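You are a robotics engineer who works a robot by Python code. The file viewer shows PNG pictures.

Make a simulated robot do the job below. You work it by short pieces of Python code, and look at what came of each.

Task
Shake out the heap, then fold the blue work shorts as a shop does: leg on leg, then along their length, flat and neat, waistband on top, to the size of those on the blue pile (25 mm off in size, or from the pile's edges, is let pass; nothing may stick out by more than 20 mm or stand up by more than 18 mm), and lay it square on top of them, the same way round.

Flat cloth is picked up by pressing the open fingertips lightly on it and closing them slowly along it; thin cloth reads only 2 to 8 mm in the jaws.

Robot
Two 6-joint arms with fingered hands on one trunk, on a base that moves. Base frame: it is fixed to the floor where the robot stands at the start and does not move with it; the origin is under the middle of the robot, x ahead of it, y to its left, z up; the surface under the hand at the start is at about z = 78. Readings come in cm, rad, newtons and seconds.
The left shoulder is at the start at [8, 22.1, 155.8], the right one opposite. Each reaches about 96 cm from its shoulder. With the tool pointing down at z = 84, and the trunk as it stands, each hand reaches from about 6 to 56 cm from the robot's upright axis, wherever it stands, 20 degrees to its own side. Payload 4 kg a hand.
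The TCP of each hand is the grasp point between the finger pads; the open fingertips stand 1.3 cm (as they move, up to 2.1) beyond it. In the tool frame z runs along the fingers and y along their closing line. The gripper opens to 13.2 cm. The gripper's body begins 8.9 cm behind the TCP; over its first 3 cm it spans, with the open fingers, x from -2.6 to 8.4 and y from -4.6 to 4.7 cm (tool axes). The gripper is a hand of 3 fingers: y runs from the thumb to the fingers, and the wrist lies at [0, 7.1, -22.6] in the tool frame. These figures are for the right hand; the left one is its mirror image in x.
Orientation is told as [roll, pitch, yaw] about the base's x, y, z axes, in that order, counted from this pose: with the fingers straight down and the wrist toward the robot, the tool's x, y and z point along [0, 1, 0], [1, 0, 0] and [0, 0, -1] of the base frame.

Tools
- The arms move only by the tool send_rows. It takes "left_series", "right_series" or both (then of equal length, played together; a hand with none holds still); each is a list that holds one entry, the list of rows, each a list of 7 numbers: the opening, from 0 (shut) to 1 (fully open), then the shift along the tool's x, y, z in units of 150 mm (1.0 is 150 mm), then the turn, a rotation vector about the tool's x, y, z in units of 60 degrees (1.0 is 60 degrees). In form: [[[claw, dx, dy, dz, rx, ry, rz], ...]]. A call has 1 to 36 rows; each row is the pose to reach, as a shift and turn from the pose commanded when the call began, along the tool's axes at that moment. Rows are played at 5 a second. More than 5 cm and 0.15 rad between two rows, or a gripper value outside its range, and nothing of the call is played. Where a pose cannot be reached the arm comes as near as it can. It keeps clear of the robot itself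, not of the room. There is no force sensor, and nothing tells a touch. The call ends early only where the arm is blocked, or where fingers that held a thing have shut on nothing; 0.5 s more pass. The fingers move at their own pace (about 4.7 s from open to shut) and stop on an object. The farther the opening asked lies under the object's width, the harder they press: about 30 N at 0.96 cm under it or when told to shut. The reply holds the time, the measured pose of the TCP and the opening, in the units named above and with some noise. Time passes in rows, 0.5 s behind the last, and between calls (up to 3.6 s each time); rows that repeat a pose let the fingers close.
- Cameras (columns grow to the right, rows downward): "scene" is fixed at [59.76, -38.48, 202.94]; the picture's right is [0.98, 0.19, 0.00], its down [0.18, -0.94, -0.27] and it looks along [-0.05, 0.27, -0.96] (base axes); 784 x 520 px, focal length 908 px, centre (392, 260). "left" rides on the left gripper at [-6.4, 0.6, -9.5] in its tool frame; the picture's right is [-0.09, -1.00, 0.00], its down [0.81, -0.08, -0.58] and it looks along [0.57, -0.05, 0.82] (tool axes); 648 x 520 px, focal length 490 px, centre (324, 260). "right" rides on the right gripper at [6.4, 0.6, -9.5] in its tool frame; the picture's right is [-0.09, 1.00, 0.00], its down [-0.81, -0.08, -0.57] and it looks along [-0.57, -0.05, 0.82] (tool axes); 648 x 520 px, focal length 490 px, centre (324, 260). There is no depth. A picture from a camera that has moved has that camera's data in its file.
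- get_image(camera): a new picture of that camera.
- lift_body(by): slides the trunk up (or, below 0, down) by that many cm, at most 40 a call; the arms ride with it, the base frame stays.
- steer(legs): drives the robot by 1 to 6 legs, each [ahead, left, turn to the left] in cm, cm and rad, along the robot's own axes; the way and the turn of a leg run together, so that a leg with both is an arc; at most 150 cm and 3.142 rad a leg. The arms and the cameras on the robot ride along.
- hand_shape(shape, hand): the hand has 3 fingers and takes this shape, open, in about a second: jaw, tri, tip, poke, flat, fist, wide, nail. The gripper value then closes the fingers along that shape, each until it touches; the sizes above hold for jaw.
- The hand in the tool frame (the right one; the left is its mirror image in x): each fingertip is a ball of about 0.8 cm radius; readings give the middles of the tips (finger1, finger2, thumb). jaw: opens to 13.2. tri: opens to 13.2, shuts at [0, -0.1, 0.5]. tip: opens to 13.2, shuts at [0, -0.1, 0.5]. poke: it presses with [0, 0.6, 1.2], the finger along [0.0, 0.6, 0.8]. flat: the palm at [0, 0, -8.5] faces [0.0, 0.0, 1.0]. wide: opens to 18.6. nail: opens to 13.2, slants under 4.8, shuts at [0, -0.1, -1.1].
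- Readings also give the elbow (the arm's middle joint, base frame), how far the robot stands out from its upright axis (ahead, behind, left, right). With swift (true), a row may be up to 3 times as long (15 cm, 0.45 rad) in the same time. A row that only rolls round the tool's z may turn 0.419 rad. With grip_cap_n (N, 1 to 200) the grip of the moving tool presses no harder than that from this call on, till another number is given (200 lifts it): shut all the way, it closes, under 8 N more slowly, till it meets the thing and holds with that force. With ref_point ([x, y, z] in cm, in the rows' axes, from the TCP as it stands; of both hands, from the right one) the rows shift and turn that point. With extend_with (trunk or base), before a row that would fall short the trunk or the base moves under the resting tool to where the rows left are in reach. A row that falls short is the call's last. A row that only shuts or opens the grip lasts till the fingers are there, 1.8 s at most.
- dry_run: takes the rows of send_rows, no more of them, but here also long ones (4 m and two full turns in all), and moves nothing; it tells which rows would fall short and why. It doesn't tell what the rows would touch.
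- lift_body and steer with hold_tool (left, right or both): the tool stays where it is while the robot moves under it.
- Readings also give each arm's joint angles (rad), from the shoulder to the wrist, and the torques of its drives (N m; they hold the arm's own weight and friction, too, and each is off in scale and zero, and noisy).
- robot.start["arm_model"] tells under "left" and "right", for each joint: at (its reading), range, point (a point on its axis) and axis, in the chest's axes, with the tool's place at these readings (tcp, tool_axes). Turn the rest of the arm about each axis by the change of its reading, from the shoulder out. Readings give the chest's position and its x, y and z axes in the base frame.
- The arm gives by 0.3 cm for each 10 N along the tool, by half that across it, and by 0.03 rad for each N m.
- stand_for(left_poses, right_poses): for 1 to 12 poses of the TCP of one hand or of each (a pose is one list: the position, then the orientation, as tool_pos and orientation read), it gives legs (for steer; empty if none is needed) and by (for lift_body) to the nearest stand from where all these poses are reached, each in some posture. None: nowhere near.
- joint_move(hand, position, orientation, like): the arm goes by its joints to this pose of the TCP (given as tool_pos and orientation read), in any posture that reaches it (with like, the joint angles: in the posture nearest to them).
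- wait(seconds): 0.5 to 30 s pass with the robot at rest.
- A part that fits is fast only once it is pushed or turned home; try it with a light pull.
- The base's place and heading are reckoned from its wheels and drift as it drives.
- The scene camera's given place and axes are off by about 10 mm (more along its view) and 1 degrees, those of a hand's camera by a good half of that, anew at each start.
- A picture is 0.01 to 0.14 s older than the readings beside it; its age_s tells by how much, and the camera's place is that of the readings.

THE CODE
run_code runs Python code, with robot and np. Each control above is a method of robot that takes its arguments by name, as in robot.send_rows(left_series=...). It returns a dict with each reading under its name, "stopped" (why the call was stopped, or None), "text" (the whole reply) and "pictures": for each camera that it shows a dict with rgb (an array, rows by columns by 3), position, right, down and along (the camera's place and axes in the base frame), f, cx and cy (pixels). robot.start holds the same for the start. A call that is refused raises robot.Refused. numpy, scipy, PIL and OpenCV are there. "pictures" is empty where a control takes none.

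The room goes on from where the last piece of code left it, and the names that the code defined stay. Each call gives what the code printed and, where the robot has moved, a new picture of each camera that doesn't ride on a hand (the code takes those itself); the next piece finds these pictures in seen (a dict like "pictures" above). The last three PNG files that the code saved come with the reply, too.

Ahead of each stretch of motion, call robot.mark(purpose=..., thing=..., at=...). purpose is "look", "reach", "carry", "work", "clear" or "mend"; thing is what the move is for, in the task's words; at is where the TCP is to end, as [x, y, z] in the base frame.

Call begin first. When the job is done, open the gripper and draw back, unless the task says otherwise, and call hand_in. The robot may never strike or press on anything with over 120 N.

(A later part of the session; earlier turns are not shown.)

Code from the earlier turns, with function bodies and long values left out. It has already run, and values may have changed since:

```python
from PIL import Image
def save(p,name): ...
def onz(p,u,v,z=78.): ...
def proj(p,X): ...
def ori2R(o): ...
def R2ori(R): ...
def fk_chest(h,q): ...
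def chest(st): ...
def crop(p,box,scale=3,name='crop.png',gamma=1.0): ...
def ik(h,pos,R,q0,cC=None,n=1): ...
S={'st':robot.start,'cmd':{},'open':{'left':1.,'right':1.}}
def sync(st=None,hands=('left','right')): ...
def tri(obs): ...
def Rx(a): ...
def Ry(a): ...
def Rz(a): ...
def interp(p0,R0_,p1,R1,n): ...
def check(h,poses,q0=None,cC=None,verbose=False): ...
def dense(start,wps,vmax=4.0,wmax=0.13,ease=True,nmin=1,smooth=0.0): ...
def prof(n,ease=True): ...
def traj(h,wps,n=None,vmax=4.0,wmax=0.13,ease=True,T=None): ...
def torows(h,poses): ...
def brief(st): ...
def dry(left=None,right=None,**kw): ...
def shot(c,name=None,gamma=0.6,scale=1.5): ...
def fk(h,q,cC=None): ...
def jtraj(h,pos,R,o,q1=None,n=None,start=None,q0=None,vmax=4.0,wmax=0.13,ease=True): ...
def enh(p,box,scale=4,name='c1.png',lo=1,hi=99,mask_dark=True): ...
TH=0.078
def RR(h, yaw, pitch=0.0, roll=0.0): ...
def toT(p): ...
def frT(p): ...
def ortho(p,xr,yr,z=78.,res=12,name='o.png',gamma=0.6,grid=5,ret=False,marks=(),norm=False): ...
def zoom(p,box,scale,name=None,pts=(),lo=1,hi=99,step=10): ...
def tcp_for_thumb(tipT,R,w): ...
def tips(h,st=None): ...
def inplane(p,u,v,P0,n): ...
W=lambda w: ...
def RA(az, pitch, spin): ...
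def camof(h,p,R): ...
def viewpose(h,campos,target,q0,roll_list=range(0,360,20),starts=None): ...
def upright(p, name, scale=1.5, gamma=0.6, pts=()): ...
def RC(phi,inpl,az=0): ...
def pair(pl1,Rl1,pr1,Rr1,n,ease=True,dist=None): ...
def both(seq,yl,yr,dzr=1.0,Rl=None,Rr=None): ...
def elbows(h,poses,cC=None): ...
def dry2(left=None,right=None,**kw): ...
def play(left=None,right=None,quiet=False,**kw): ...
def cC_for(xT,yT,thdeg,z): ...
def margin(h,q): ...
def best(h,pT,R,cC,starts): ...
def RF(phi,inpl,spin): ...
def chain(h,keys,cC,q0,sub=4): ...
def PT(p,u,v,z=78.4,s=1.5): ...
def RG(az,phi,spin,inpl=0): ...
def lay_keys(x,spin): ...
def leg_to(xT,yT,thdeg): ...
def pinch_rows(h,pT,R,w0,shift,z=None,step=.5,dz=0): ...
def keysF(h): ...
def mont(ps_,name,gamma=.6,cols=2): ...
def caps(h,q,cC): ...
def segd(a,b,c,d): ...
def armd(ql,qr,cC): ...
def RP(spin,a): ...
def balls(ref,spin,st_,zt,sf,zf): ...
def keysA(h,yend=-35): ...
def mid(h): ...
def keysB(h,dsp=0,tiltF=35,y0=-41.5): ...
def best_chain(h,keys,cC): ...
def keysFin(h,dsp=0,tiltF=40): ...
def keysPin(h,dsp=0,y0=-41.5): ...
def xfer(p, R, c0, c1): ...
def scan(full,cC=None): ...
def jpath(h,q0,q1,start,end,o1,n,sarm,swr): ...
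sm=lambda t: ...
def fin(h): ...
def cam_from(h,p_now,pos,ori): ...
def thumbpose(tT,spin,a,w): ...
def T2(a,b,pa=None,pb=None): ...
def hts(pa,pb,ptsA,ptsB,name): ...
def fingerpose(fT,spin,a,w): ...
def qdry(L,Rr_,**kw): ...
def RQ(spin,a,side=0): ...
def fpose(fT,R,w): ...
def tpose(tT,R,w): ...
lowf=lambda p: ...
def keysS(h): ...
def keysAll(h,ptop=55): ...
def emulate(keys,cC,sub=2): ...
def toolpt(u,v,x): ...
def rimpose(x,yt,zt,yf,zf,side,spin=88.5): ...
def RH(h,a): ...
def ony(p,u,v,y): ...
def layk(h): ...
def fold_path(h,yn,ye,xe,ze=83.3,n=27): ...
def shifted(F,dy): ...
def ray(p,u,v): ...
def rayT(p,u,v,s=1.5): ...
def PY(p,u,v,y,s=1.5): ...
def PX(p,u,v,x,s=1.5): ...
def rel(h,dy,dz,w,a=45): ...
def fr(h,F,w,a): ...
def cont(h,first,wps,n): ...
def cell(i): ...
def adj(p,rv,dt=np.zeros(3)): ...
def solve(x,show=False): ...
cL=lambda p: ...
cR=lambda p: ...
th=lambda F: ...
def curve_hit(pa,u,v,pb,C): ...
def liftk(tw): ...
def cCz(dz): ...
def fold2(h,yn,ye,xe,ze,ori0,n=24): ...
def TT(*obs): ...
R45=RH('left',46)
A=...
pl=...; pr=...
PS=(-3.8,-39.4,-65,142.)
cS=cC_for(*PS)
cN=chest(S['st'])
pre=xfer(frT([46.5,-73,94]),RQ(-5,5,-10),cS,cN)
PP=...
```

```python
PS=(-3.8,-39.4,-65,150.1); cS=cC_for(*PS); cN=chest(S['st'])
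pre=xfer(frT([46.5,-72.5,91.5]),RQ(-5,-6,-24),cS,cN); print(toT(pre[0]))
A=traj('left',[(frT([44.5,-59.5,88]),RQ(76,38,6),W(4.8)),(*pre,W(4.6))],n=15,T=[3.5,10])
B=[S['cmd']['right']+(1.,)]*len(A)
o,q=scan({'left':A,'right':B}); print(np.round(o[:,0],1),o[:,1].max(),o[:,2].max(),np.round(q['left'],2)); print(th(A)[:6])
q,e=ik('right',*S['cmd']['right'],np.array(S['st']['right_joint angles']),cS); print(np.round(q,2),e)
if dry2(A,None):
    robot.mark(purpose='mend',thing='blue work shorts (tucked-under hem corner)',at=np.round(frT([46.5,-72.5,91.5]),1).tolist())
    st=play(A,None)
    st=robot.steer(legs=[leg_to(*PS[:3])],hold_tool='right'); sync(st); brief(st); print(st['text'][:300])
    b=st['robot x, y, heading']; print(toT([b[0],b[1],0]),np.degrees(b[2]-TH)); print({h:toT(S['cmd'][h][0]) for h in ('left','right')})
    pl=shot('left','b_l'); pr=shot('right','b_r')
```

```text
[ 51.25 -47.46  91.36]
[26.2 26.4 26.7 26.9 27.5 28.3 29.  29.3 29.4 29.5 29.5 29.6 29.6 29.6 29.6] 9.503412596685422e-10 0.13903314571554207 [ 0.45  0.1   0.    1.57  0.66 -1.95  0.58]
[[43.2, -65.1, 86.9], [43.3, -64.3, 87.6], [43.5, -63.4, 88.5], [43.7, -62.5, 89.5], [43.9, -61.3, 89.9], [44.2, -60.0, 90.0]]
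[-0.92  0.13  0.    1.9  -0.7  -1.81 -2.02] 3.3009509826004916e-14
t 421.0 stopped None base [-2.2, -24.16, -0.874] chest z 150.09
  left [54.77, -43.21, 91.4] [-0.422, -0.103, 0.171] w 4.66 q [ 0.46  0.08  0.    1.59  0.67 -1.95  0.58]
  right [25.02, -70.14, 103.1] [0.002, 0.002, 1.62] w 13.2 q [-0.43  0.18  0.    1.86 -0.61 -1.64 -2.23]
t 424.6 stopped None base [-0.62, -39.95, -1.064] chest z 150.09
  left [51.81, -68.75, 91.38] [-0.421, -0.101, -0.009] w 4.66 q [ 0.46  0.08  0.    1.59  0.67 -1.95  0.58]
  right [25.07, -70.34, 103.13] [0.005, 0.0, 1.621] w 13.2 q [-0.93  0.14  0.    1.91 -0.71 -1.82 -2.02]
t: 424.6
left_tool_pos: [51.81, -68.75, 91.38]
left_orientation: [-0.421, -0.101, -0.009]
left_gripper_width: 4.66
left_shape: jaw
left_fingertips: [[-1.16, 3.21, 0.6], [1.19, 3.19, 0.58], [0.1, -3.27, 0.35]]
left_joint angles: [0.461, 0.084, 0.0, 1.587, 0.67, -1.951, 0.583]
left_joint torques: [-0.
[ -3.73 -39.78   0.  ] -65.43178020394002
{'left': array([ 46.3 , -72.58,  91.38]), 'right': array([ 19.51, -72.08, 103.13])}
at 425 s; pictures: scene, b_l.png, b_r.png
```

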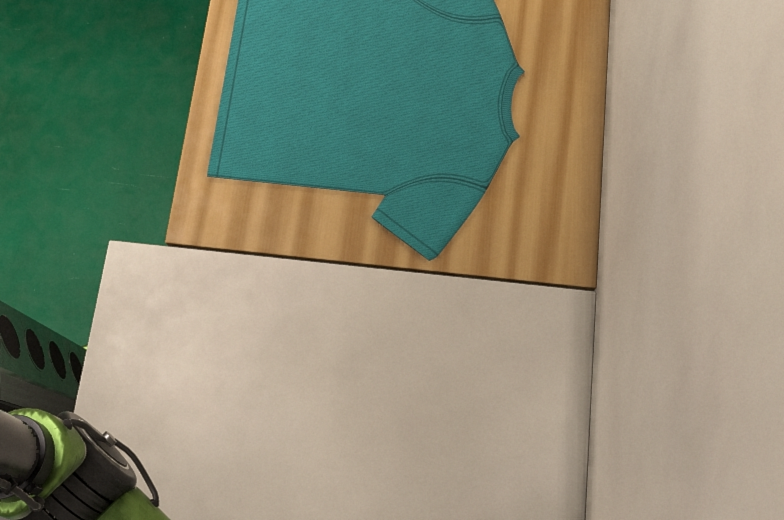

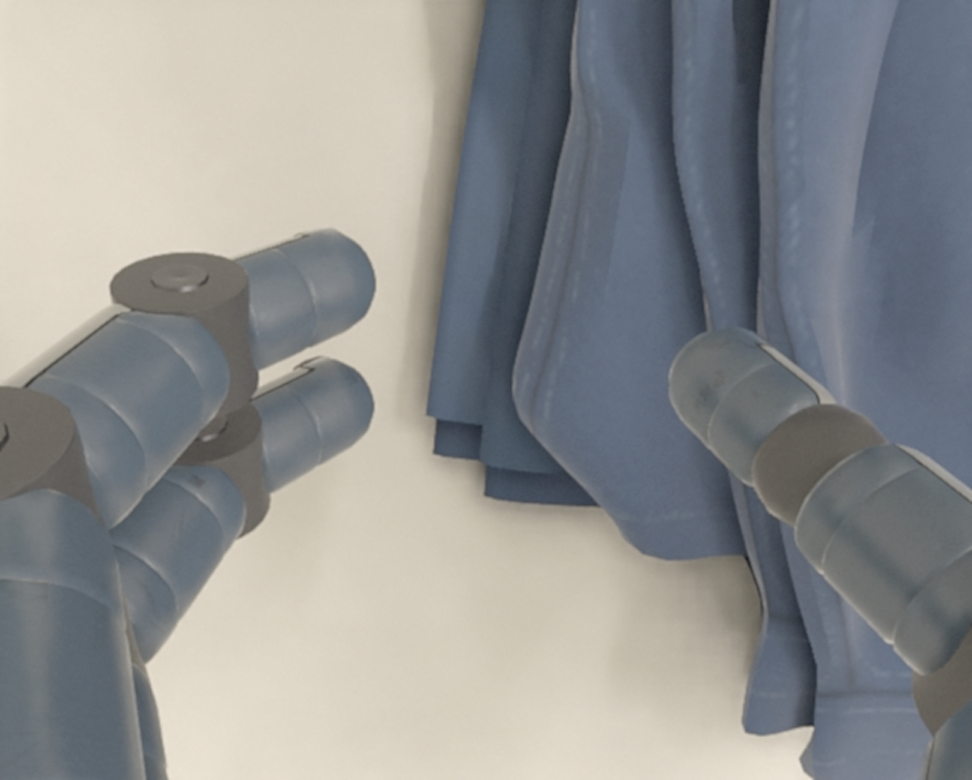

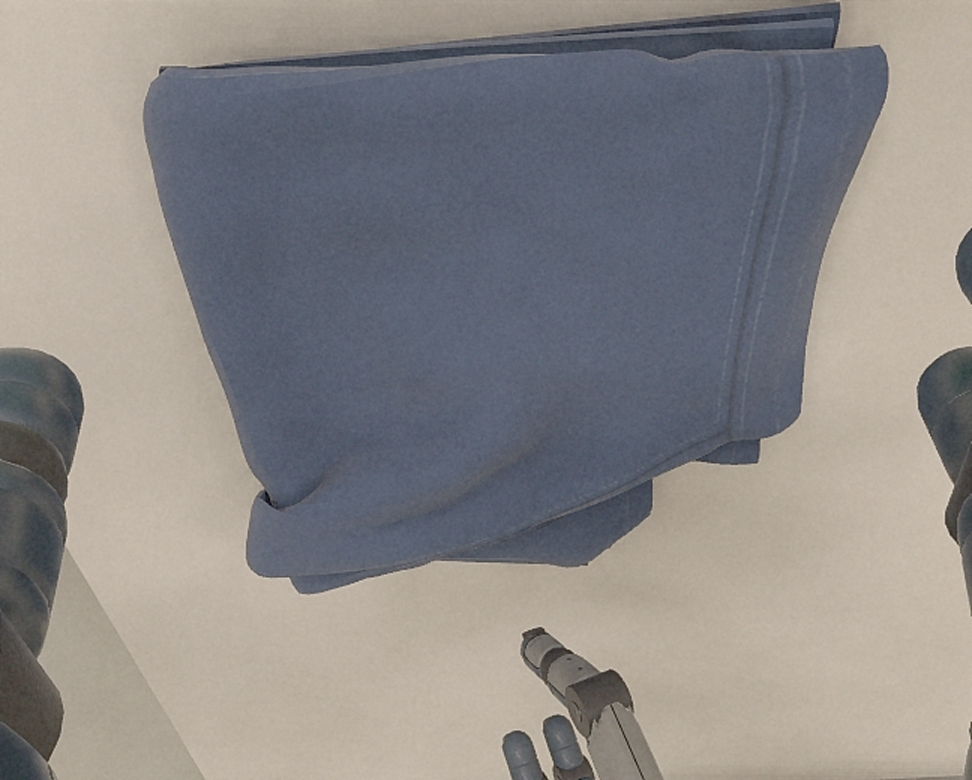

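```python
QL7,QR7=pl,pr
q=cL(pl); print(toT(q['position']))
for n_,(u,v,z) in {'curl side end':(518,410,82.5),'edge1':(515,375,82.5),'edge2':(530,295,82.5),'edge3':(547,215,82.6),'edge4':(571,115,82.8),'edge5':(578,5,83),'curl hem end':(645,553,82.2),'hem':(742,557,81.8),'top edge':(706,320,83.3),'top edge2':(680,190,84),'top edge3':(672,50,84.8),'outer edge':(757,300,83.8),'outer edge2':(768,20,85.5),'pile lo corner':(427,414,79.7),'pile up corner':(481,463,80.1)}.items(): print(n_,np.round(PT(q,u,v,z),1))
print(TT(('L',pl,518/1.5,410/1.5),('R',pr,575/1.5,565/1.5)),TT(('L',pl,645/1.5,553/1.5),('R',pr,651/1.5,512/1.5)),TT(('L',pl,745/1.5,733/1.5),('R',pr,759/1.5,463/1.5)))
print(tips('left'))
```

```text
[ 46.02 -74.32 102.71]
curl side end [ 46.7 -70.   82.5]
edge1 [ 46.8 -71.   82.5]
edge2 [ 46.4 -73.2  82.5]
edge3 [ 46.  -75.3  82.6]
edge4 [ 45.4 -77.8  82.8]
edge5 [ 45.3 -80.3  83. ]
curl hem end [ 42.9 -65.7  82.2]
hem [ 40.  -65.6  81.8]
top edge [ 41.8 -72.6  83.3]
top edge2 [ 42.8 -75.8  84. ]
top edge3 [ 43.3 -78.8  84.8]
outer edge [ 40.7 -73.2  83.8]
outer edge2 [ 41.4 -79.2  85.5]
pile lo corner [ 49.7 -69.2  79.7]
pile up corner [ 47.9 -67.7  80.1]
(array([ 46.7, -70.1,  82.5]), array([ 0., -3.,  1.,  0.])) (array([ 43. , -65.8,  82.4]), array([-0.,  0., -0.,  0.])) (array([ 39.8, -60.3,  82.6]), array([-0.,  1., -1., -0.]))
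[[ 49.37 -74.16  91.63]
 [ 49.63 -72.02  90.69]
 [ 43.09 -72.35  90.69]]
at 425 s; pictures: none, as the robot has not moved
```

```python
def seam(xt,zt,xf,zf,y,side,spin=-5):
    d=np.hypot(xf-xt,zt-zf); a=np.degrees(np.arctan2(zt-zf,xf-xt))-np.degrees(.08/d); w=max(d-1.7,0)
    return tpose(np.array([xt,y,zt]),RQ(spin,a,side),w)
P=seam(43.9,82.75,48.2,82.05,-72.8,-14); print(toT(P[0]),P[2]*13.18)
A=traj('left',[(P[0]+frT([.2,0,3.5]),RQ(-5,3,-18),W(3.2)),P],n=8,T=[5,4])
C=[seam(43.9+.35*s_,82.75+.1*s_,48.2-2.25*s_,82.05+.55*s_**1.5,-72.8,-14) for s_ in (.2,.4,.6,.8,1.)]
C+=[(C[-1][0],C[-1][1],0.)]
for F in A[-2:]+C: 
    p,R,o=F; w=o*13.18; print(np.round(w,2),[np.round(toT(p+R@np.array(f)),1).tolist() for f in ([-1.2,w/2+.8,.5],[1.2,w/2+.8,.5],[0,-w/2-.9,.4])])
o,q=scan({'left':A+C,'right':[S['cmd']['right']+(1.,)]*(len(A)+len(C))}); print(o[:,1].max(),o[:,2].max(),np.round(q['left'],2))
if dry2(A+C,None):
    st=play(A,None); pl=shot('left','b_l'); print(tips('left'))
```

```text
[ 46.16 -72.9   82.84] 2.6566041821583974
2.73 [[48.2, -74.4, 82.9], [48.3, -72.0, 82.3], [43.9, -72.8, 83.2]]
2.66 [[48.1, -74.4, 82.3], [48.2, -72.0, 81.8], [43.9, -72.8, 82.8]]
2.14 [[47.7, -74.3, 82.4], [47.8, -72.0, 81.8], [44.0, -72.8, 82.8]]
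1.61 [[47.2, -74.3, 82.5], [47.3, -71.9, 81.9], [44.0, -72.8, 82.8]]
1.09 [[46.8, -74.2, 82.6], [46.9, -71.9, 82.0], [44.1, -72.8, 82.8]]
0.55 [[46.3, -74.2, 82.7], [46.5, -71.8, 82.2], [44.2, -72.8, 82.8]]
0.02 [[45.9, -74.1, 82.9], [46.0, -71.8, 82.3], [44.3, -72.8, 82.9]]
0.0 [[45.9, -74.1, 82.9], [46.0, -71.8, 82.3], [44.3, -72.8, 82.9]]
1.1558917848856546e-08 0.052549734649715046 [ 0.42  0.28  0.    1.08  0.64 -1.89  0.59]
t 426.6 stopped None base [-0.62, -39.94, -1.064] chest z 150.1
  left [51.83, -69.09, 83.04] [-0.248, 0.134, -0.004] w 2.7 q [ 0.45  0.32  0.    1.01  0.65 -1.9   0.56]
  right [25.08, -70.27, 103.15] [0.004, 0.0, 1.621] w 13.2 q [-0.93  0.14  0.    1.91 -0.71 -1.82 -2.02]
[[ 48.37 -74.32  82.63]
 [ 48.22 -72.08  82.12]
 [ 43.97 -72.77  82.97]]
at 427 s; pictures: scene, b_l.png
```

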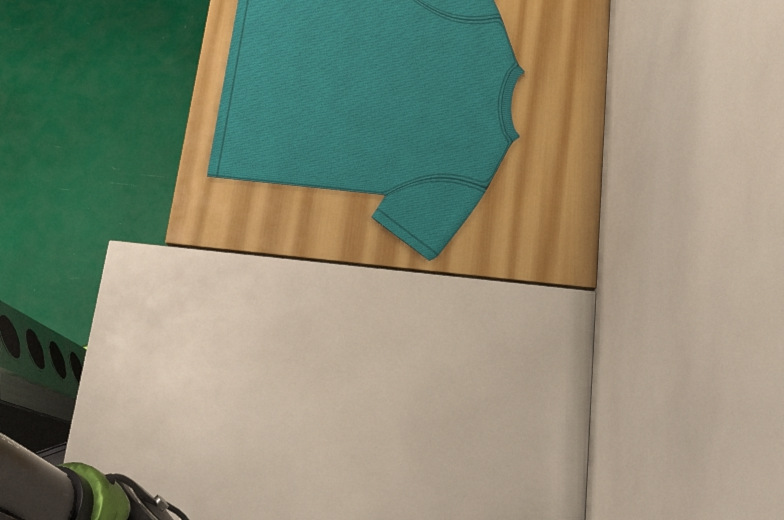

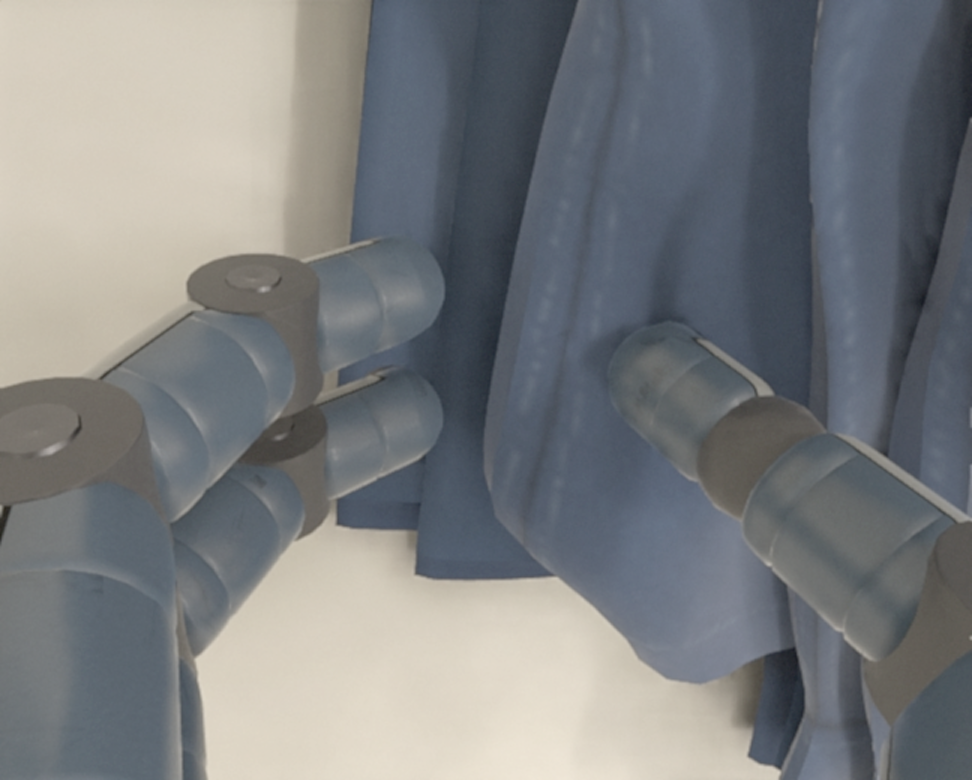

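```python
print(S['st']['left_fingertips'])
C=[seam(43.9+.35*s_,82.8+.1*s_,48.2-2.25*s_,82.35+.4*s_,-72.8,-14) for s_ in (.05,.25,.45,.65,.85,1.)]
C+=[(C[-1][0],C[-1][1],0.)]
U=cont('left',C,[(C[-1][0]+frT([-.2,0,3.2]),RQ(-5,2,-15),0.)],n=6)
if dry2(U,None):
    st=play(U,None); pl=shot('left','b_l'); pr=shot('right','b_r'); print(tips('left'))
```

```text
[[-1.16, 2.22, 0.41], [1.13, 1.96, 0.4], [0.05, -2.29, 0.38]]
t 430.0 stopped None base [-0.62, -39.94, -1.064] chest z 150.09
  left [50.53, -69.0, 86.46] [-0.258, 0.031, -0.012] w 0.34 q [ 0.41  0.19  0.    1.32  0.64 -1.95  0.66]
  right [25.1, -70.29, 103.14] [0.004, 0.0, 1.621] w 13.2 q [-0.93  0.14  0.    1.91 -0.71 -1.82 -2.02]
[[ 45.   -73.94  86.57]
 [ 45.36 -71.58  85.94]
 [ 45.02 -72.62  86.66]]
at 430 s; pictures: scene, b_l.png, b_r.png
```

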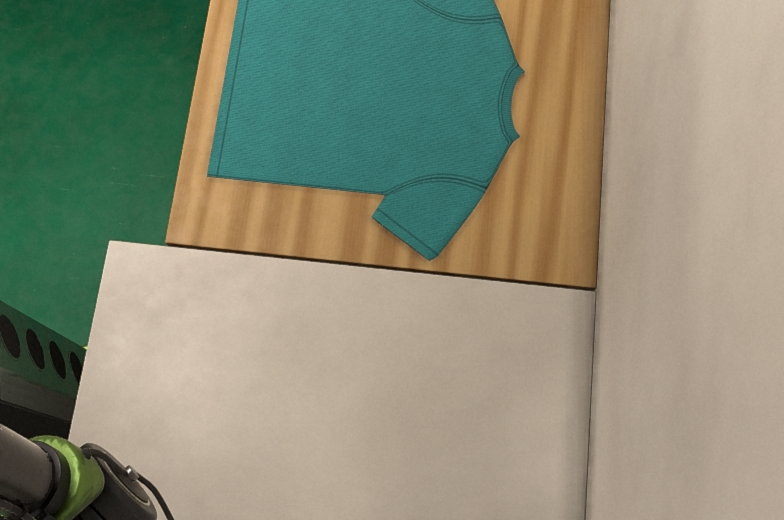

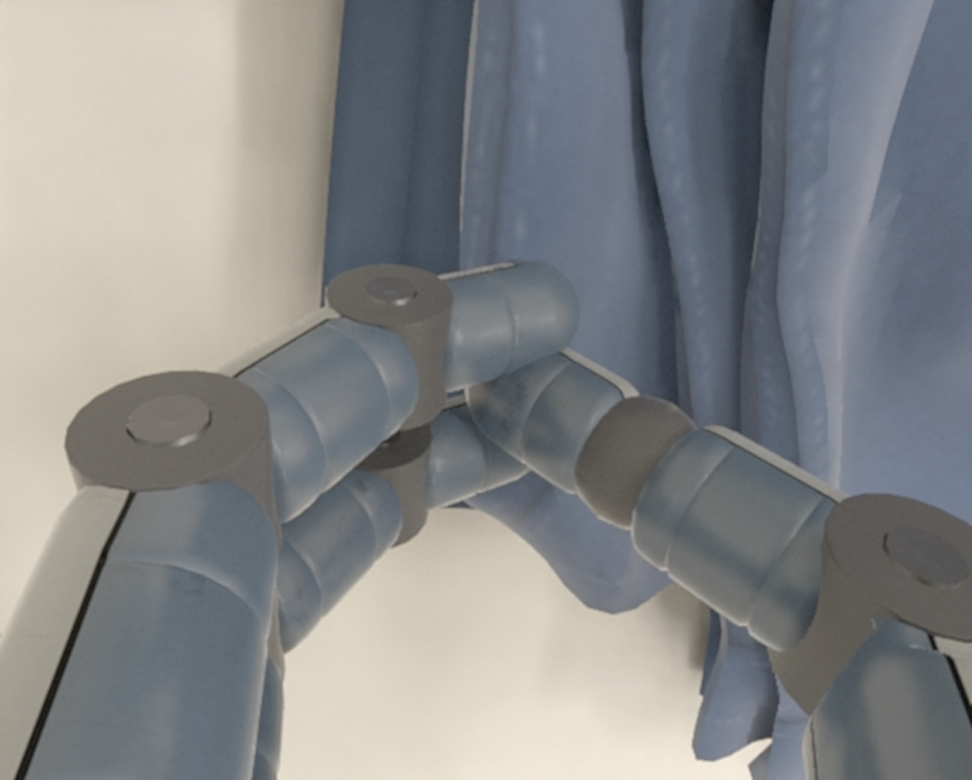

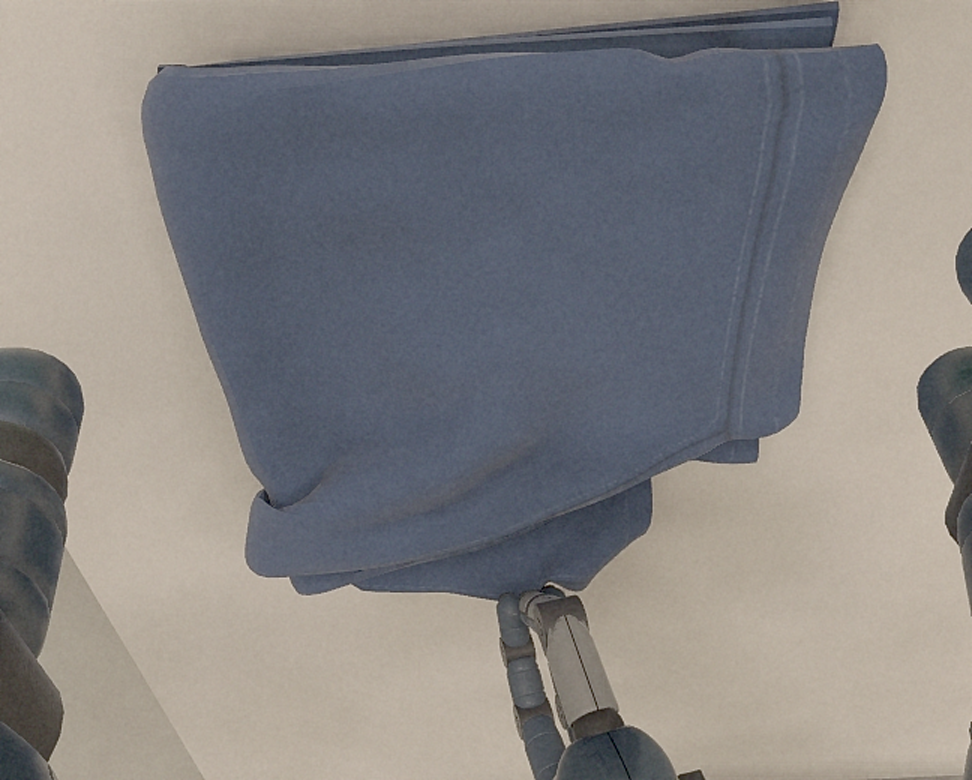

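```python
print(TT(('L',pl,612/1.5,611/1.5),('R',pr,651/1.5,528/1.5)),TT(('L',pl,470/1.5,506/1.5),('R',pr,583/1.5,589/1.5)))
a=zoom(pr,(300,300,460,430),5,None,step=20); b=zoom(pl,(280,300,500,430),5,None,step=20)
Image.fromarray(np.hstack([a,b])).save('z1.png')
```

```text
(array([ 42.7, -66.1,  83.9]), array([-0.,  2., -1., -0.])) (array([ 45.8, -69.8,  85.3]), array([ 2., -6.,  2.,  1.]))
at 430 s; pictures: z1.png
```

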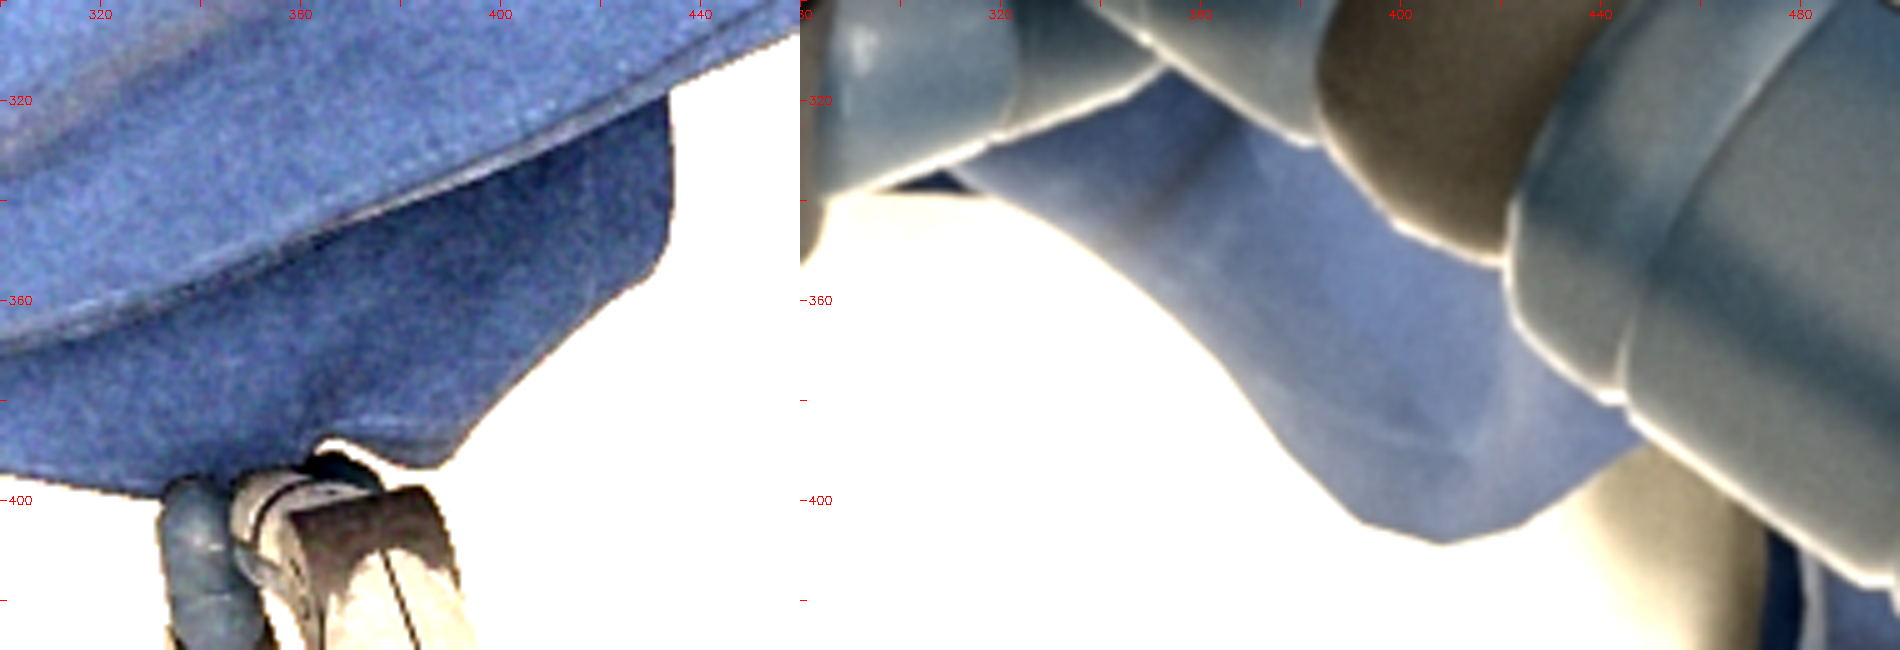

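```python
p0=toT(S['cmd']['left'][0]); print(p0)
U=traj('left',[(frT(p0+[-.7,-.3,2.1]),RQ(-5,-2,-15),0.)],n=4)
if dry2(U,None):
    st=play(U,None); pl=shot('left','b_l'); pr=shot('right','b_r'); print(tips('left'))
```

```text
[ 44.97 -72.78  86.47]
STOPPED t: 431.6
left_tool_pos: [49.76, -69.44, 88.59]
left_orientation: [-0.265, -0.033, -0.012]
left_gripper_width: 0.0
left_shape: jaw
left_fingertips: [[-1.21, 0.28, 0.57], [1.24, 0.28, 0.52], [-0.06, -0.35, 0.18]]
left_joint angles: [0.374, 0.14, 0.0, 1.461, 0.627, -1.958, 0.709]
left_joint torques: [-0.25, 10.92, -2.06, 10.69, 0.39, -0.19, -0.19]
left_elbow: [29.4, -41.7, 113.5]
right_tool_pos: [25.1, -70.29, 103.14]
right_orientation: [0.004, 0.0, 1.621]
right_gripper_width: 13.2
right_shape: jaw
right_fingertips: [[1.25, 7.37, 0.52], [-1.26, 7.38, 0.47], [0.04, -7.5, 0.36]]
right_joint angles: [-0.927, 0.138, 0.0, 1.909, -0.712, -1.822, -2.021]
right_joint torques: [0.06, 11.95, 0.45, 8.01, -0.6, 0.4, 0.03]
right_elbow: [-7.2, -58.8, 113.5]
left joints allow a turn about the tool's z of: [0.175, -2.269]
trunk travel left (down, up): [-75.3, 8.7]
robot x, y, heading: [-0.62, -39.94, -1.064]
stands out: [56.0, 29.0, 44.0, 32.0]
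chest position: [-0.43, -40.05, 150.09]
chest axes: [[0.4887, -0.8724, -0.0019], [0.8724, 0.4887, -0.001], [0.0018, -0.0011, 1.0]]
stopped in row 4 (left hand): the held thing left the tool; the commanded pose is now the measured one
t 431.6 stopped stopped in row 4 (left hand): the held thing left the tool; the commanded pose is now the measured one base [-0.62, -39.94, -1.064] chest z 150.09
  left [49.76, -69.44, 88.59] [-0.265, -0.033, -0.012] w 0.0 q [ 0.37  0.14  0.    1.46  0.63 -1.96  0.71]
  right [25.1, -70.29, 103.14] [0.004, 0.0, 1.621] w 13.2 q [-0.93  0.14  0.    1.91 -0.71 -1.82 -2.02]
[[ 44.37 -74.44  88.37]
 [ 44.6  -72.08  87.77]
 [ 43.85 -73.18  88.42]]
at 432 s; pictures: scene, b_l.png, b_r.png
```

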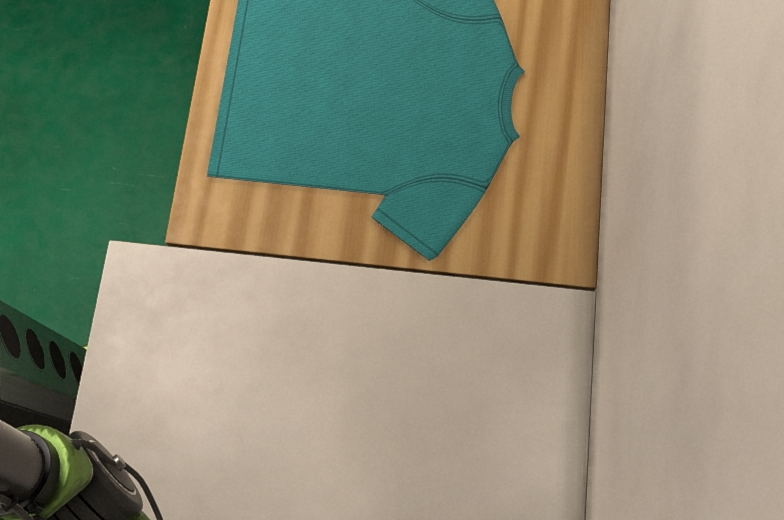

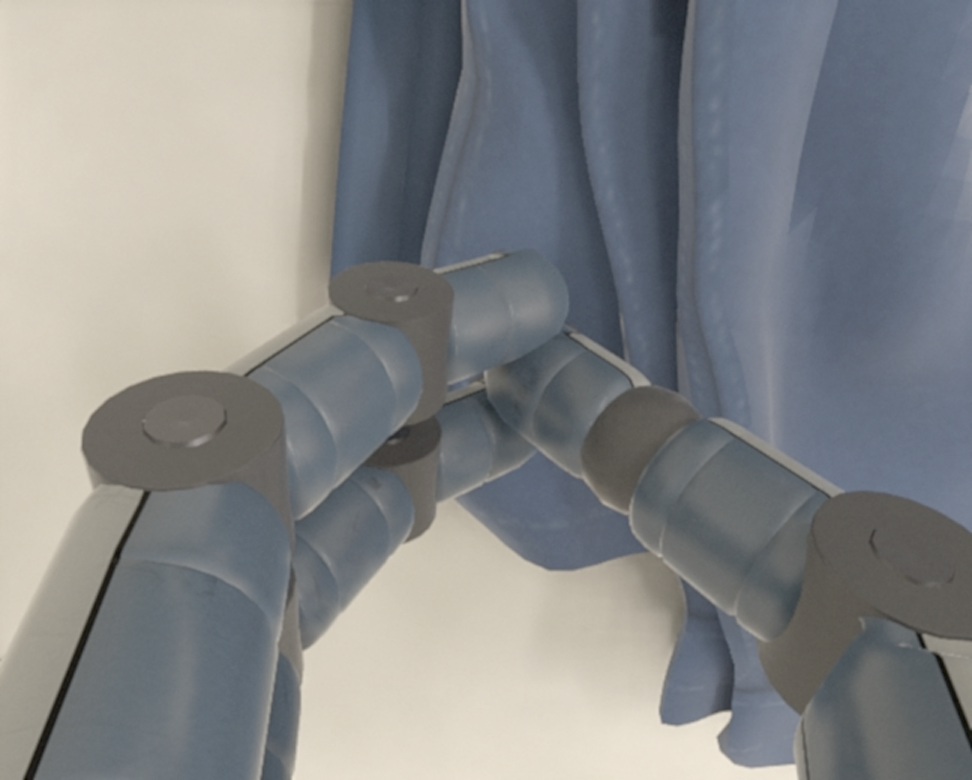

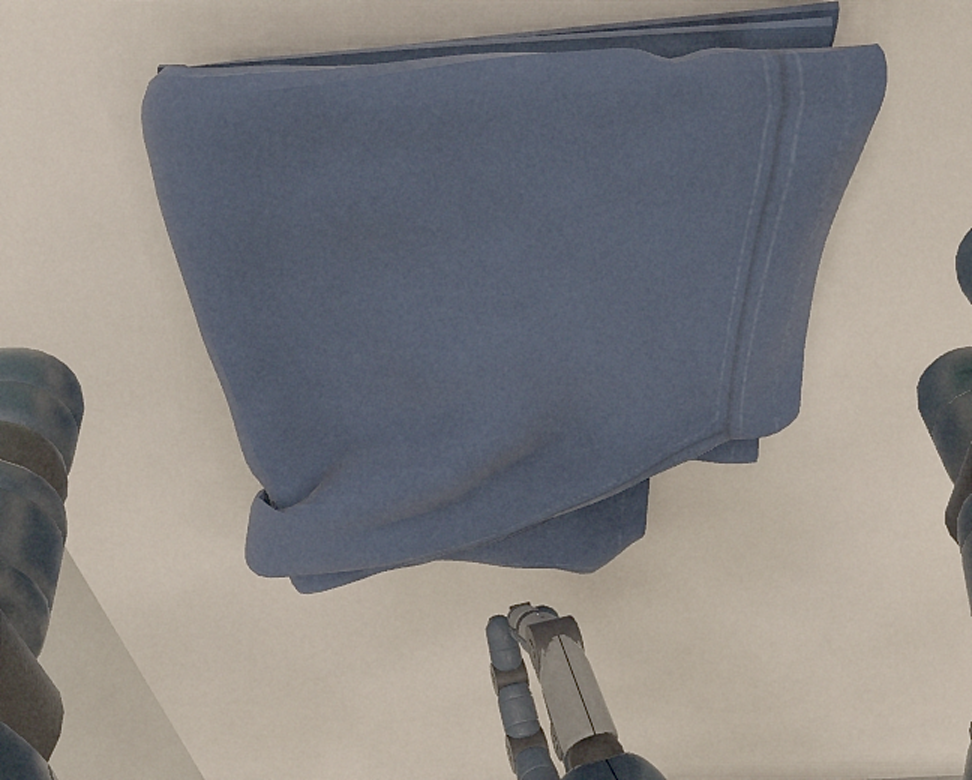

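```python
sync(S['st']); S['open']['left']=0.
print('hem end',TT(('L',pl,548/1.5,569/1.5),('R',pr,644/1.5,536/1.5)))
edgeL=np.array([(463,0),(463,70),(445,150),(428,220),(421,262)],float)/1.5
for u,v in [(440,561),(470,566),(520,568),(560,571),(590,573)]: print('seam',curve_hit.__name__,end=' ');
print()
def curve_hit2(pa,u,v,pb,C,t0=20,t1=50):
    o,d=ray(pa,u,v); best=None
    Cd=np.vstack([np.linspace(C[i],C[i+1],30) for i in range(len(C)-1)])
    for t in np.arange(t0,t1,.03):
        X=o+t*d; uv=proj(pb,X); e=np.min(np.linalg.norm(Cd-uv,axis=1))
        if best is None or e<best[0]: best=(e,X)
    return round(float(best[0]),1),np.round(toT(best[1]),1)
for u,v in [(375,573),(410,566),(440,561),(470,566),(500,568),(520,568)]: print((u,v),curve_hit2(cR(pr),u/1.5,v/1.5,cL(pl),edgeL))
curlL=np.array([(420,470),(457,500),(490,530),(520,557),(548,569)],float)/1.5
for u,v in [(590,573),(605,565),(625,548)]: print('curl',(u,v),curve_hit2(cR(pr),u/1.5,v/1.5,cL(pl),curlL))
zoom(pr,(240,300,460,430),5,'z1.png',step=20)
```

```text
hem end (array([ 43.3, -66.4,  83.9]), array([ 0., -1.,  0.,  0.]))
seam curve_hit seam curve_hit seam curve_hit seam curve_hit seam curve_hit 
(375, 573) (114.9, array([ 45.3, -81.8,  83.3]))
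(410, 566) (28.6, array([ 45.4, -79.8,  82.9]))
(440, 561) (0.6, array([ 45.5, -78. ,  82.6]))
(470, 566) (0.3, array([ 45.8, -76.3,  82.8]))
(500, 568) (0.3, array([ 46.3, -74.6,  82.7]))
(520, 568) (7.5, array([ 46.5, -73.4,  82.6]))
curl (590, 573) (14.8, array([ 46.3, -69.4,  83.6]))
curl (605, 565) (0.0, array([ 46.5, -68.4,  82.8]))
curl (625, 548) (0.3, array([ 45.3, -67.3,  82.8]))
at 432 s; pictures: z1.png
```

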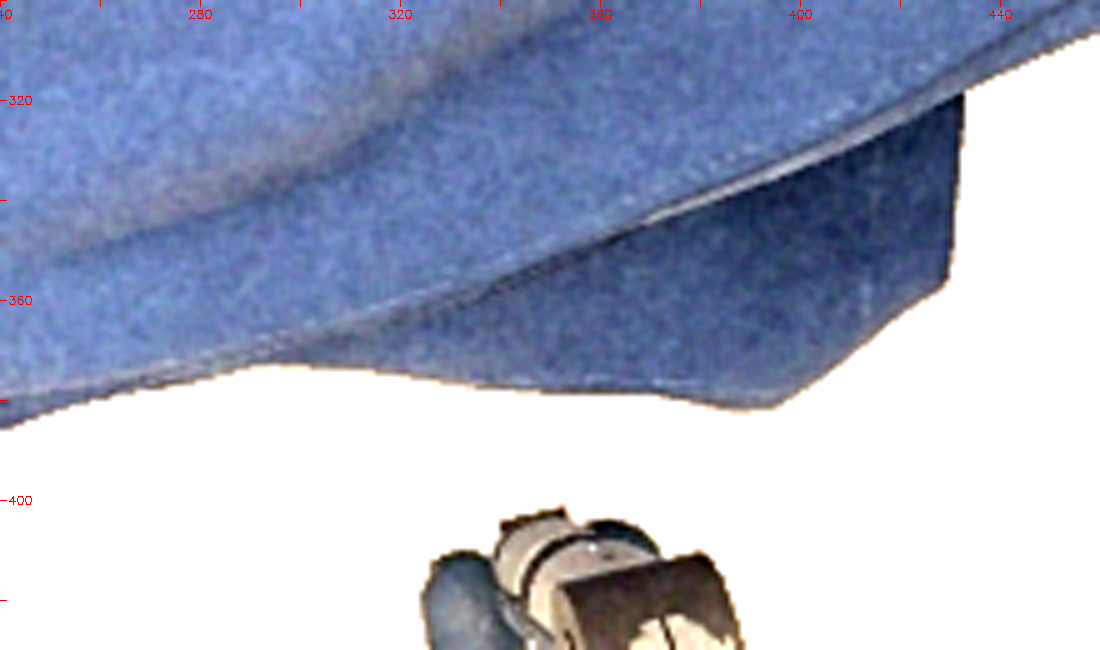

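```python
cC=chest(S['st']); ql=np.array(S['st']['left_joint angles'])
for sp in (-95,-80,-65,-50):
    for a in (-40,-50):
        for sd in (-10,0,10):
            p,R,o=tpose(np.array([42.3,-66,82.2]),RQ(sp,a,sd),5.5)
            q,e=ik('left',p,R,np.array([.4,.2,0,1.2,.8,-1.4,0.]),cC); q2,e2=ik('left',p+frT([4,-2,0]),R,q,cC)
            print(sp,a,sd,np.round(q,2),round(e,2),round(e2,2),'cam',np.round(toT(p+R@np.array([-6.4,.6,-9.5])),1),'wrist',np.round(toT(p+R@np.array([0,7.1,-22.6])),0))
```

```text
-95 -40 -10 [ 0.45 -0.06  0.    1.57  0.07 -1.62 -1.08] 0.0 0.0 cam [ 38.1 -61.9  93.3] wrist [ 47. -60. 106.]
-95 -40 0 [ 0.38 -0.15  0.    1.66 -0.   -1.51 -0.9 ] 0.0 0.0 cam [ 36.2 -62.3  92.5] wrist [ 43. -59. 107.]
-95 -40 10 [ 0.29 -0.23  0.    1.72 -0.1  -1.41 -0.69] 0.0 0.0 cam [ 34.5 -63.   91.6] wrist [ 39. -59. 106.]
-95 -50 -10 [ 0.55 -0.11  0.    1.57  0.21 -1.5  -1.21] 0.0 0.0 cam [ 38.2 -60.   92.4] wrist [ 47. -56. 105.]
-95 -50 0 [ 0.49 -0.21  0.    1.67  0.15 -1.37 -1.03] 0.0 0.0 cam [ 36.3 -60.6  91.8] wrist [ 43. -55. 105.]
-95 -50 10 [ 0.4  -0.29  0.    1.73  0.05 -1.24 -0.81] 0.0 0.0 cam [ 34.6 -61.4  91. ] wrist [ 39. -55. 105.]
-80 -40 -10 [ 0.44 -0.11  0.    1.62  0.1  -1.6  -0.81] 0.0 0.0 cam [ 37.1 -63.1  93.3] wrist [ 45. -59. 106.]
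-80 -40 0 [ 0.34 -0.18  0.    1.69 -0.   -1.51 -0.6 ] 0.0 0.0 cam [ 35.5 -64.   92.5] wrist [ 41. -60. 107.]
-80 -40 10 [ 0.22 -0.23  0.    1.73 -0.12 -1.44 -0.36] 0.0 0.0 cam [ 34.  -65.1  91.6] wrist [ 37. -60. 106.]
-80 -50 -10 [ 0.52 -0.19  0.    1.64  0.21 -1.44 -0.93] 0.0 0.0 cam [ 36.8 -61.3  92.4] wrist [ 44. -55. 105.]
-80 -50 0 [ 0.43 -0.26  0.    1.72  0.11 -1.32 -0.71] 0.0 0.0 cam [ 35.2 -62.3  91.8] wrist [ 40. -55. 105.]
-80 -50 10 [ 0.3  -0.31  0.    1.75 -0.03 -1.23 -0.42] 0.0 0.0 cam [ 33.7 -63.6  91. ] wrist [ 37. -56. 105.]
-65 -40 -10 [ 0.41 -0.16  0.    1.66  0.12 -1.56 -0.52] 0.0 0.0 cam [ 36.6 -64.5  93.3] wrist [ 43. -59. 106.]
-65 -40 0 [ 0.29 -0.2   0.    1.71 -0.   -1.51 -0.29] 0.0 0.0 cam [ 35.2 -65.9  92.5] wrist [ 40. -60. 107.]
-65 -40 10 [ 0.16 -0.22  0.    1.72 -0.13 -1.49 -0.03] 0.0 0.0 cam [ 34.1 -67.3  91.6] wrist [ 36. -62. 106.]
-65 -50 -10 [ 0.47 -0.25  0.    1.7   0.2  -1.37 -0.62] 0.0 0.0 cam [ 35.8 -62.9  92.4] wrist [ 42. -55. 105.]
-65 -50 0 [ 0.34 -0.3   0.    1.74  0.06 -1.28 -0.34] 0.0 0.0 cam [ 34.4 -64.3  91.8] wrist [ 38. -56. 105.]
-65 -50 10 [ 0.18 -0.31  0.    1.75 -0.11 -1.25 -0.03] 0.0 0.0 cam [ 33.4 -65.9  91. ] wrist [ 34. -58. 105.]
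-50 -40 -10 [ 0.37 -0.2   0.    1.7   0.13 -1.52 -0.22] 0.0 0.0 cam [ 36.4 -66.1  93.3] wrist [ 41. -59. 106.]
-50 -40 0 [ 0.23 -0.21  0.    1.71 -0.   -1.51  0.03] 0.0 0.0 cam [ 35.4 -67.7  92.5] wrist [ 38. -61. 107.]
-50 -40 10 [ 0.1  -0.19  0.    1.69 -0.13 -1.53  0.28] 0.0 0.0 cam [ 34.7 -69.4  91.6] wrist [ 35. -64. 106.]
-50 -50 -10 [ 0.38 -0.29  0.    1.74  0.16 -1.3  -0.27] 0.0 0.0 cam [ 35.2 -64.7  92.4] wrist [ 39. -55. 105.]
-50 -50 0 [ 0.23 -0.31  0.    1.75 -0.01 -1.27  0.04] 0.0 0.0 cam [ 34.3 -66.4  91.8] wrist [ 35. -58. 105.]
-50 -50 10 [ 0.08 -0.29  0.    1.73 -0.17 -1.31  0.34] 0.0 0.0 cam [ 33.6 -68.2  91. ] wrist [ 33. -61. 105.]
at 432 s; pictures: none, as the robot has not moved
```

```python
RT=RQ(-86,-48,0)
A=traj('left',[(frT([43.5,-67,89.5]),RQ(-45,-24,-8),W(3.2)),tpose(np.array([42.2,-62.6,84.0]),RQ(-80,-45,0),5.2),tpose(np.array([42.2,-63.6,82.45]),RT,5.5)],n=15,T=[6,6,2])
for p,R,o in A[::2]:
    w=o*13.18; print([np.round(toT(p+R@np.array(f)),1).tolist() for f in ([-1.2,w/2+.8,.5],[1.2,w/2+.8,.5],[0,-w/2-.9,.4])])
o,q=scan({'left':A,'right':[S['cmd']['right']+(1.,)]*len(A)}); print(o[:,0].min(),o[:,1].max(),o[:,2].max(),np.round(q['left'],2))
if dry2(A,None):
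    st=play(A,None); pl=shot('left','b_l'); pr=shot('right','b_r'); print(tips('left'))
```

```text
[[44.9, -74.1, 88.5], [45.2, -71.8, 87.9], [43.2, -72.7, 88.2]]
[[44.8, -72.5, 89.0], [45.7, -70.3, 88.4], [42.6, -70.4, 88.3]]
[[44.6, -70.8, 89.6], [46.0, -68.9, 89.2], [42.1, -67.7, 88.2]]
[[44.1, -69.4, 90.1], [46.0, -67.9, 89.8], [41.9, -65.3, 87.8]]
[[43.4, -68.9, 89.6], [45.5, -67.8, 89.4], [41.9, -64.2, 86.4]]
[[42.5, -68.2, 89.1], [44.8, -67.5, 89.0], [42.0, -63.2, 84.9]]
[[41.7, -68.0, 88.4], [44.1, -67.7, 88.4], [42.2, -63.0, 83.4]]
[[41.3, -68.5, 87.7], [43.7, -68.4, 87.7], [42.2, -63.6, 82.5]]
12.20903649542771 0.15488545772012358 0.13510933938521819 [ 0.5  -0.27  0.    1.74  0.11 -1.38 -0.88]
t 435.1 stopped None base [-0.62, -39.94, -1.064] chest z 150.09
  left [47.34, -62.21, 85.51] [0.0, -0.836, -1.422] w 5.42 q [ 0.51 -0.28  0.    1.76  0.11 -1.38 -0.88]
  right [25.09, -70.3, 103.14] [0.004, 0.0, 1.621] w 13.2 q [-0.93  0.14  0.    1.91 -0.71 -1.82 -2.02]
[[ 41.36 -68.57  87.78]
 [ 43.75 -68.35  87.8 ]
 [ 42.24 -63.54  82.54]]
at 435 s; pictures: scene, b_l.png, b_r.png
```

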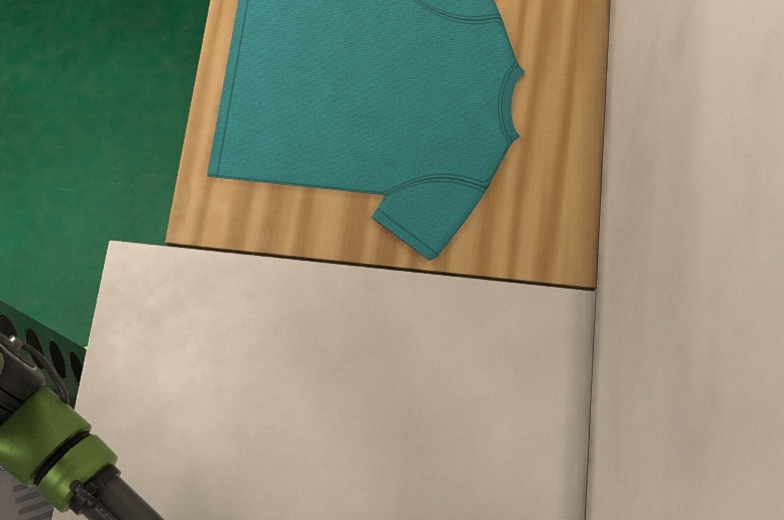

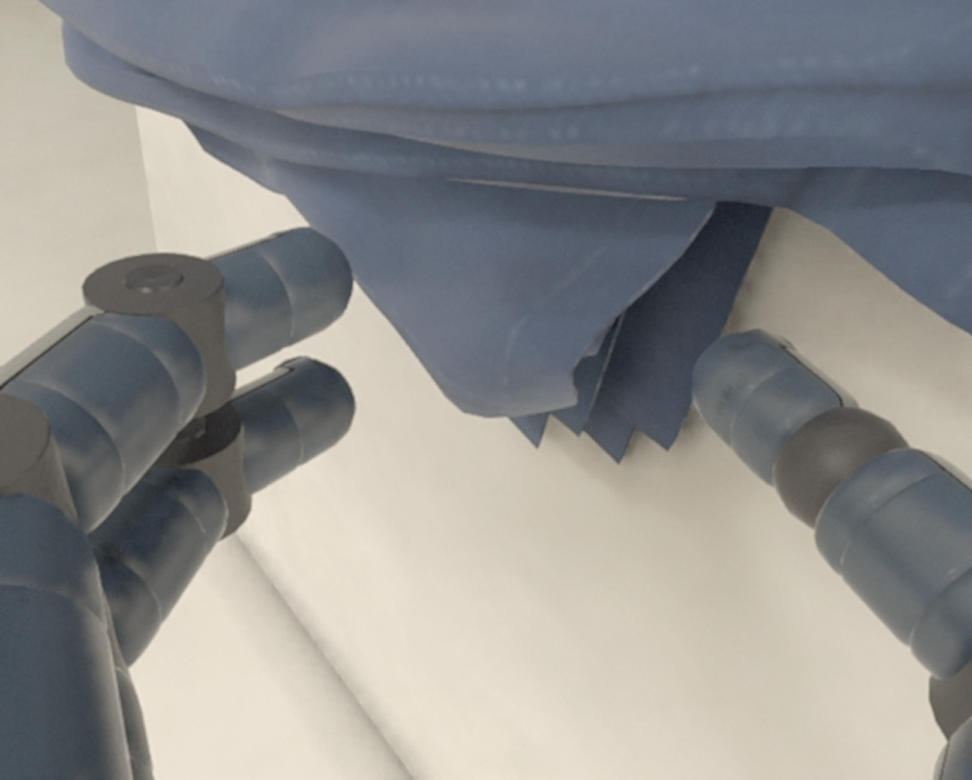

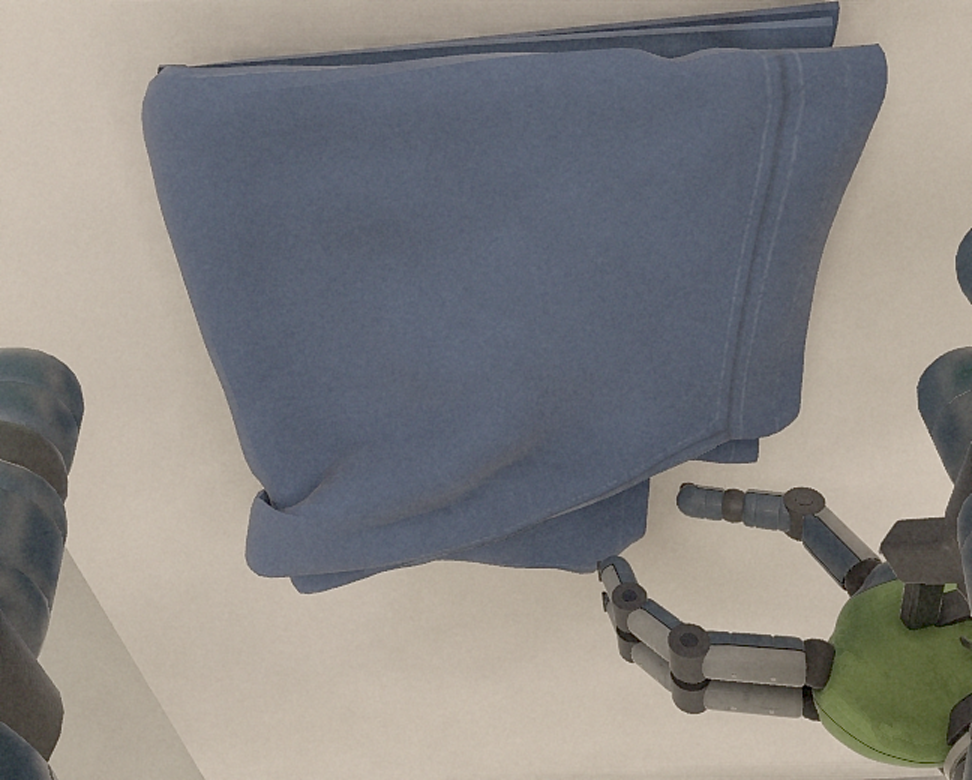

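```python
zoom(pl,(280,100,520,320),4.5,'z1.png',step=20,hi=98)
q=cL(pl); print(toT(q['position']))
hemR=np.array([(649,478),(647,505),(644,536)],float)/1.5
for u,v in [(712,208),(690,245),(650,285),(615,320),(590,355),(573,375),(577,400)]:
    print((u,v),curve_hit2(q,u/1.5,v/1.5,cR(pr),hemR,5,20),np.round(PY(q,u,v,-66.2),1))
print('silh',[np.round(PT(q,u,v,83),1).tolist() for u,v in [(540,413),(470,414),(440,390),(355,280)]])
```

```text
[ 35.75 -59.66  92.61]
(712, 208) (7.4, array([ 40.4, -65.5,  81.6])) [ 41.  -66.2  80.4]
(690, 245) (0.2, array([ 41.2, -65.7,  81.5])) [ 41.7 -66.2  80.7]
(650, 285) (0.1, array([ 42. , -65.9,  82.1])) [ 42.3 -66.2  81.7]
(615, 320) (0.2, array([ 42.7, -66.1,  82.7])) [ 42.8 -66.2  82.5]
(590, 355) (0.1, array([ 43.4, -66.2,  83. ])) [ 43.5 -66.2  82.9]
(573, 375) (0.3, array([ 43.9, -66.3,  83.2])) [ 43.8 -66.2  83.3]
(577, 400) (2.3, array([ 44.6, -66.2,  82.9])) [ 44.5 -66.2  83. ]
silh [[45.4, -67.0, 83.0], [47.0, -69.0, 83.0], [47.0, -70.2, 83.0], [46.0, -74.0, 83.0]]
at 435 s; pictures: z1.png
```

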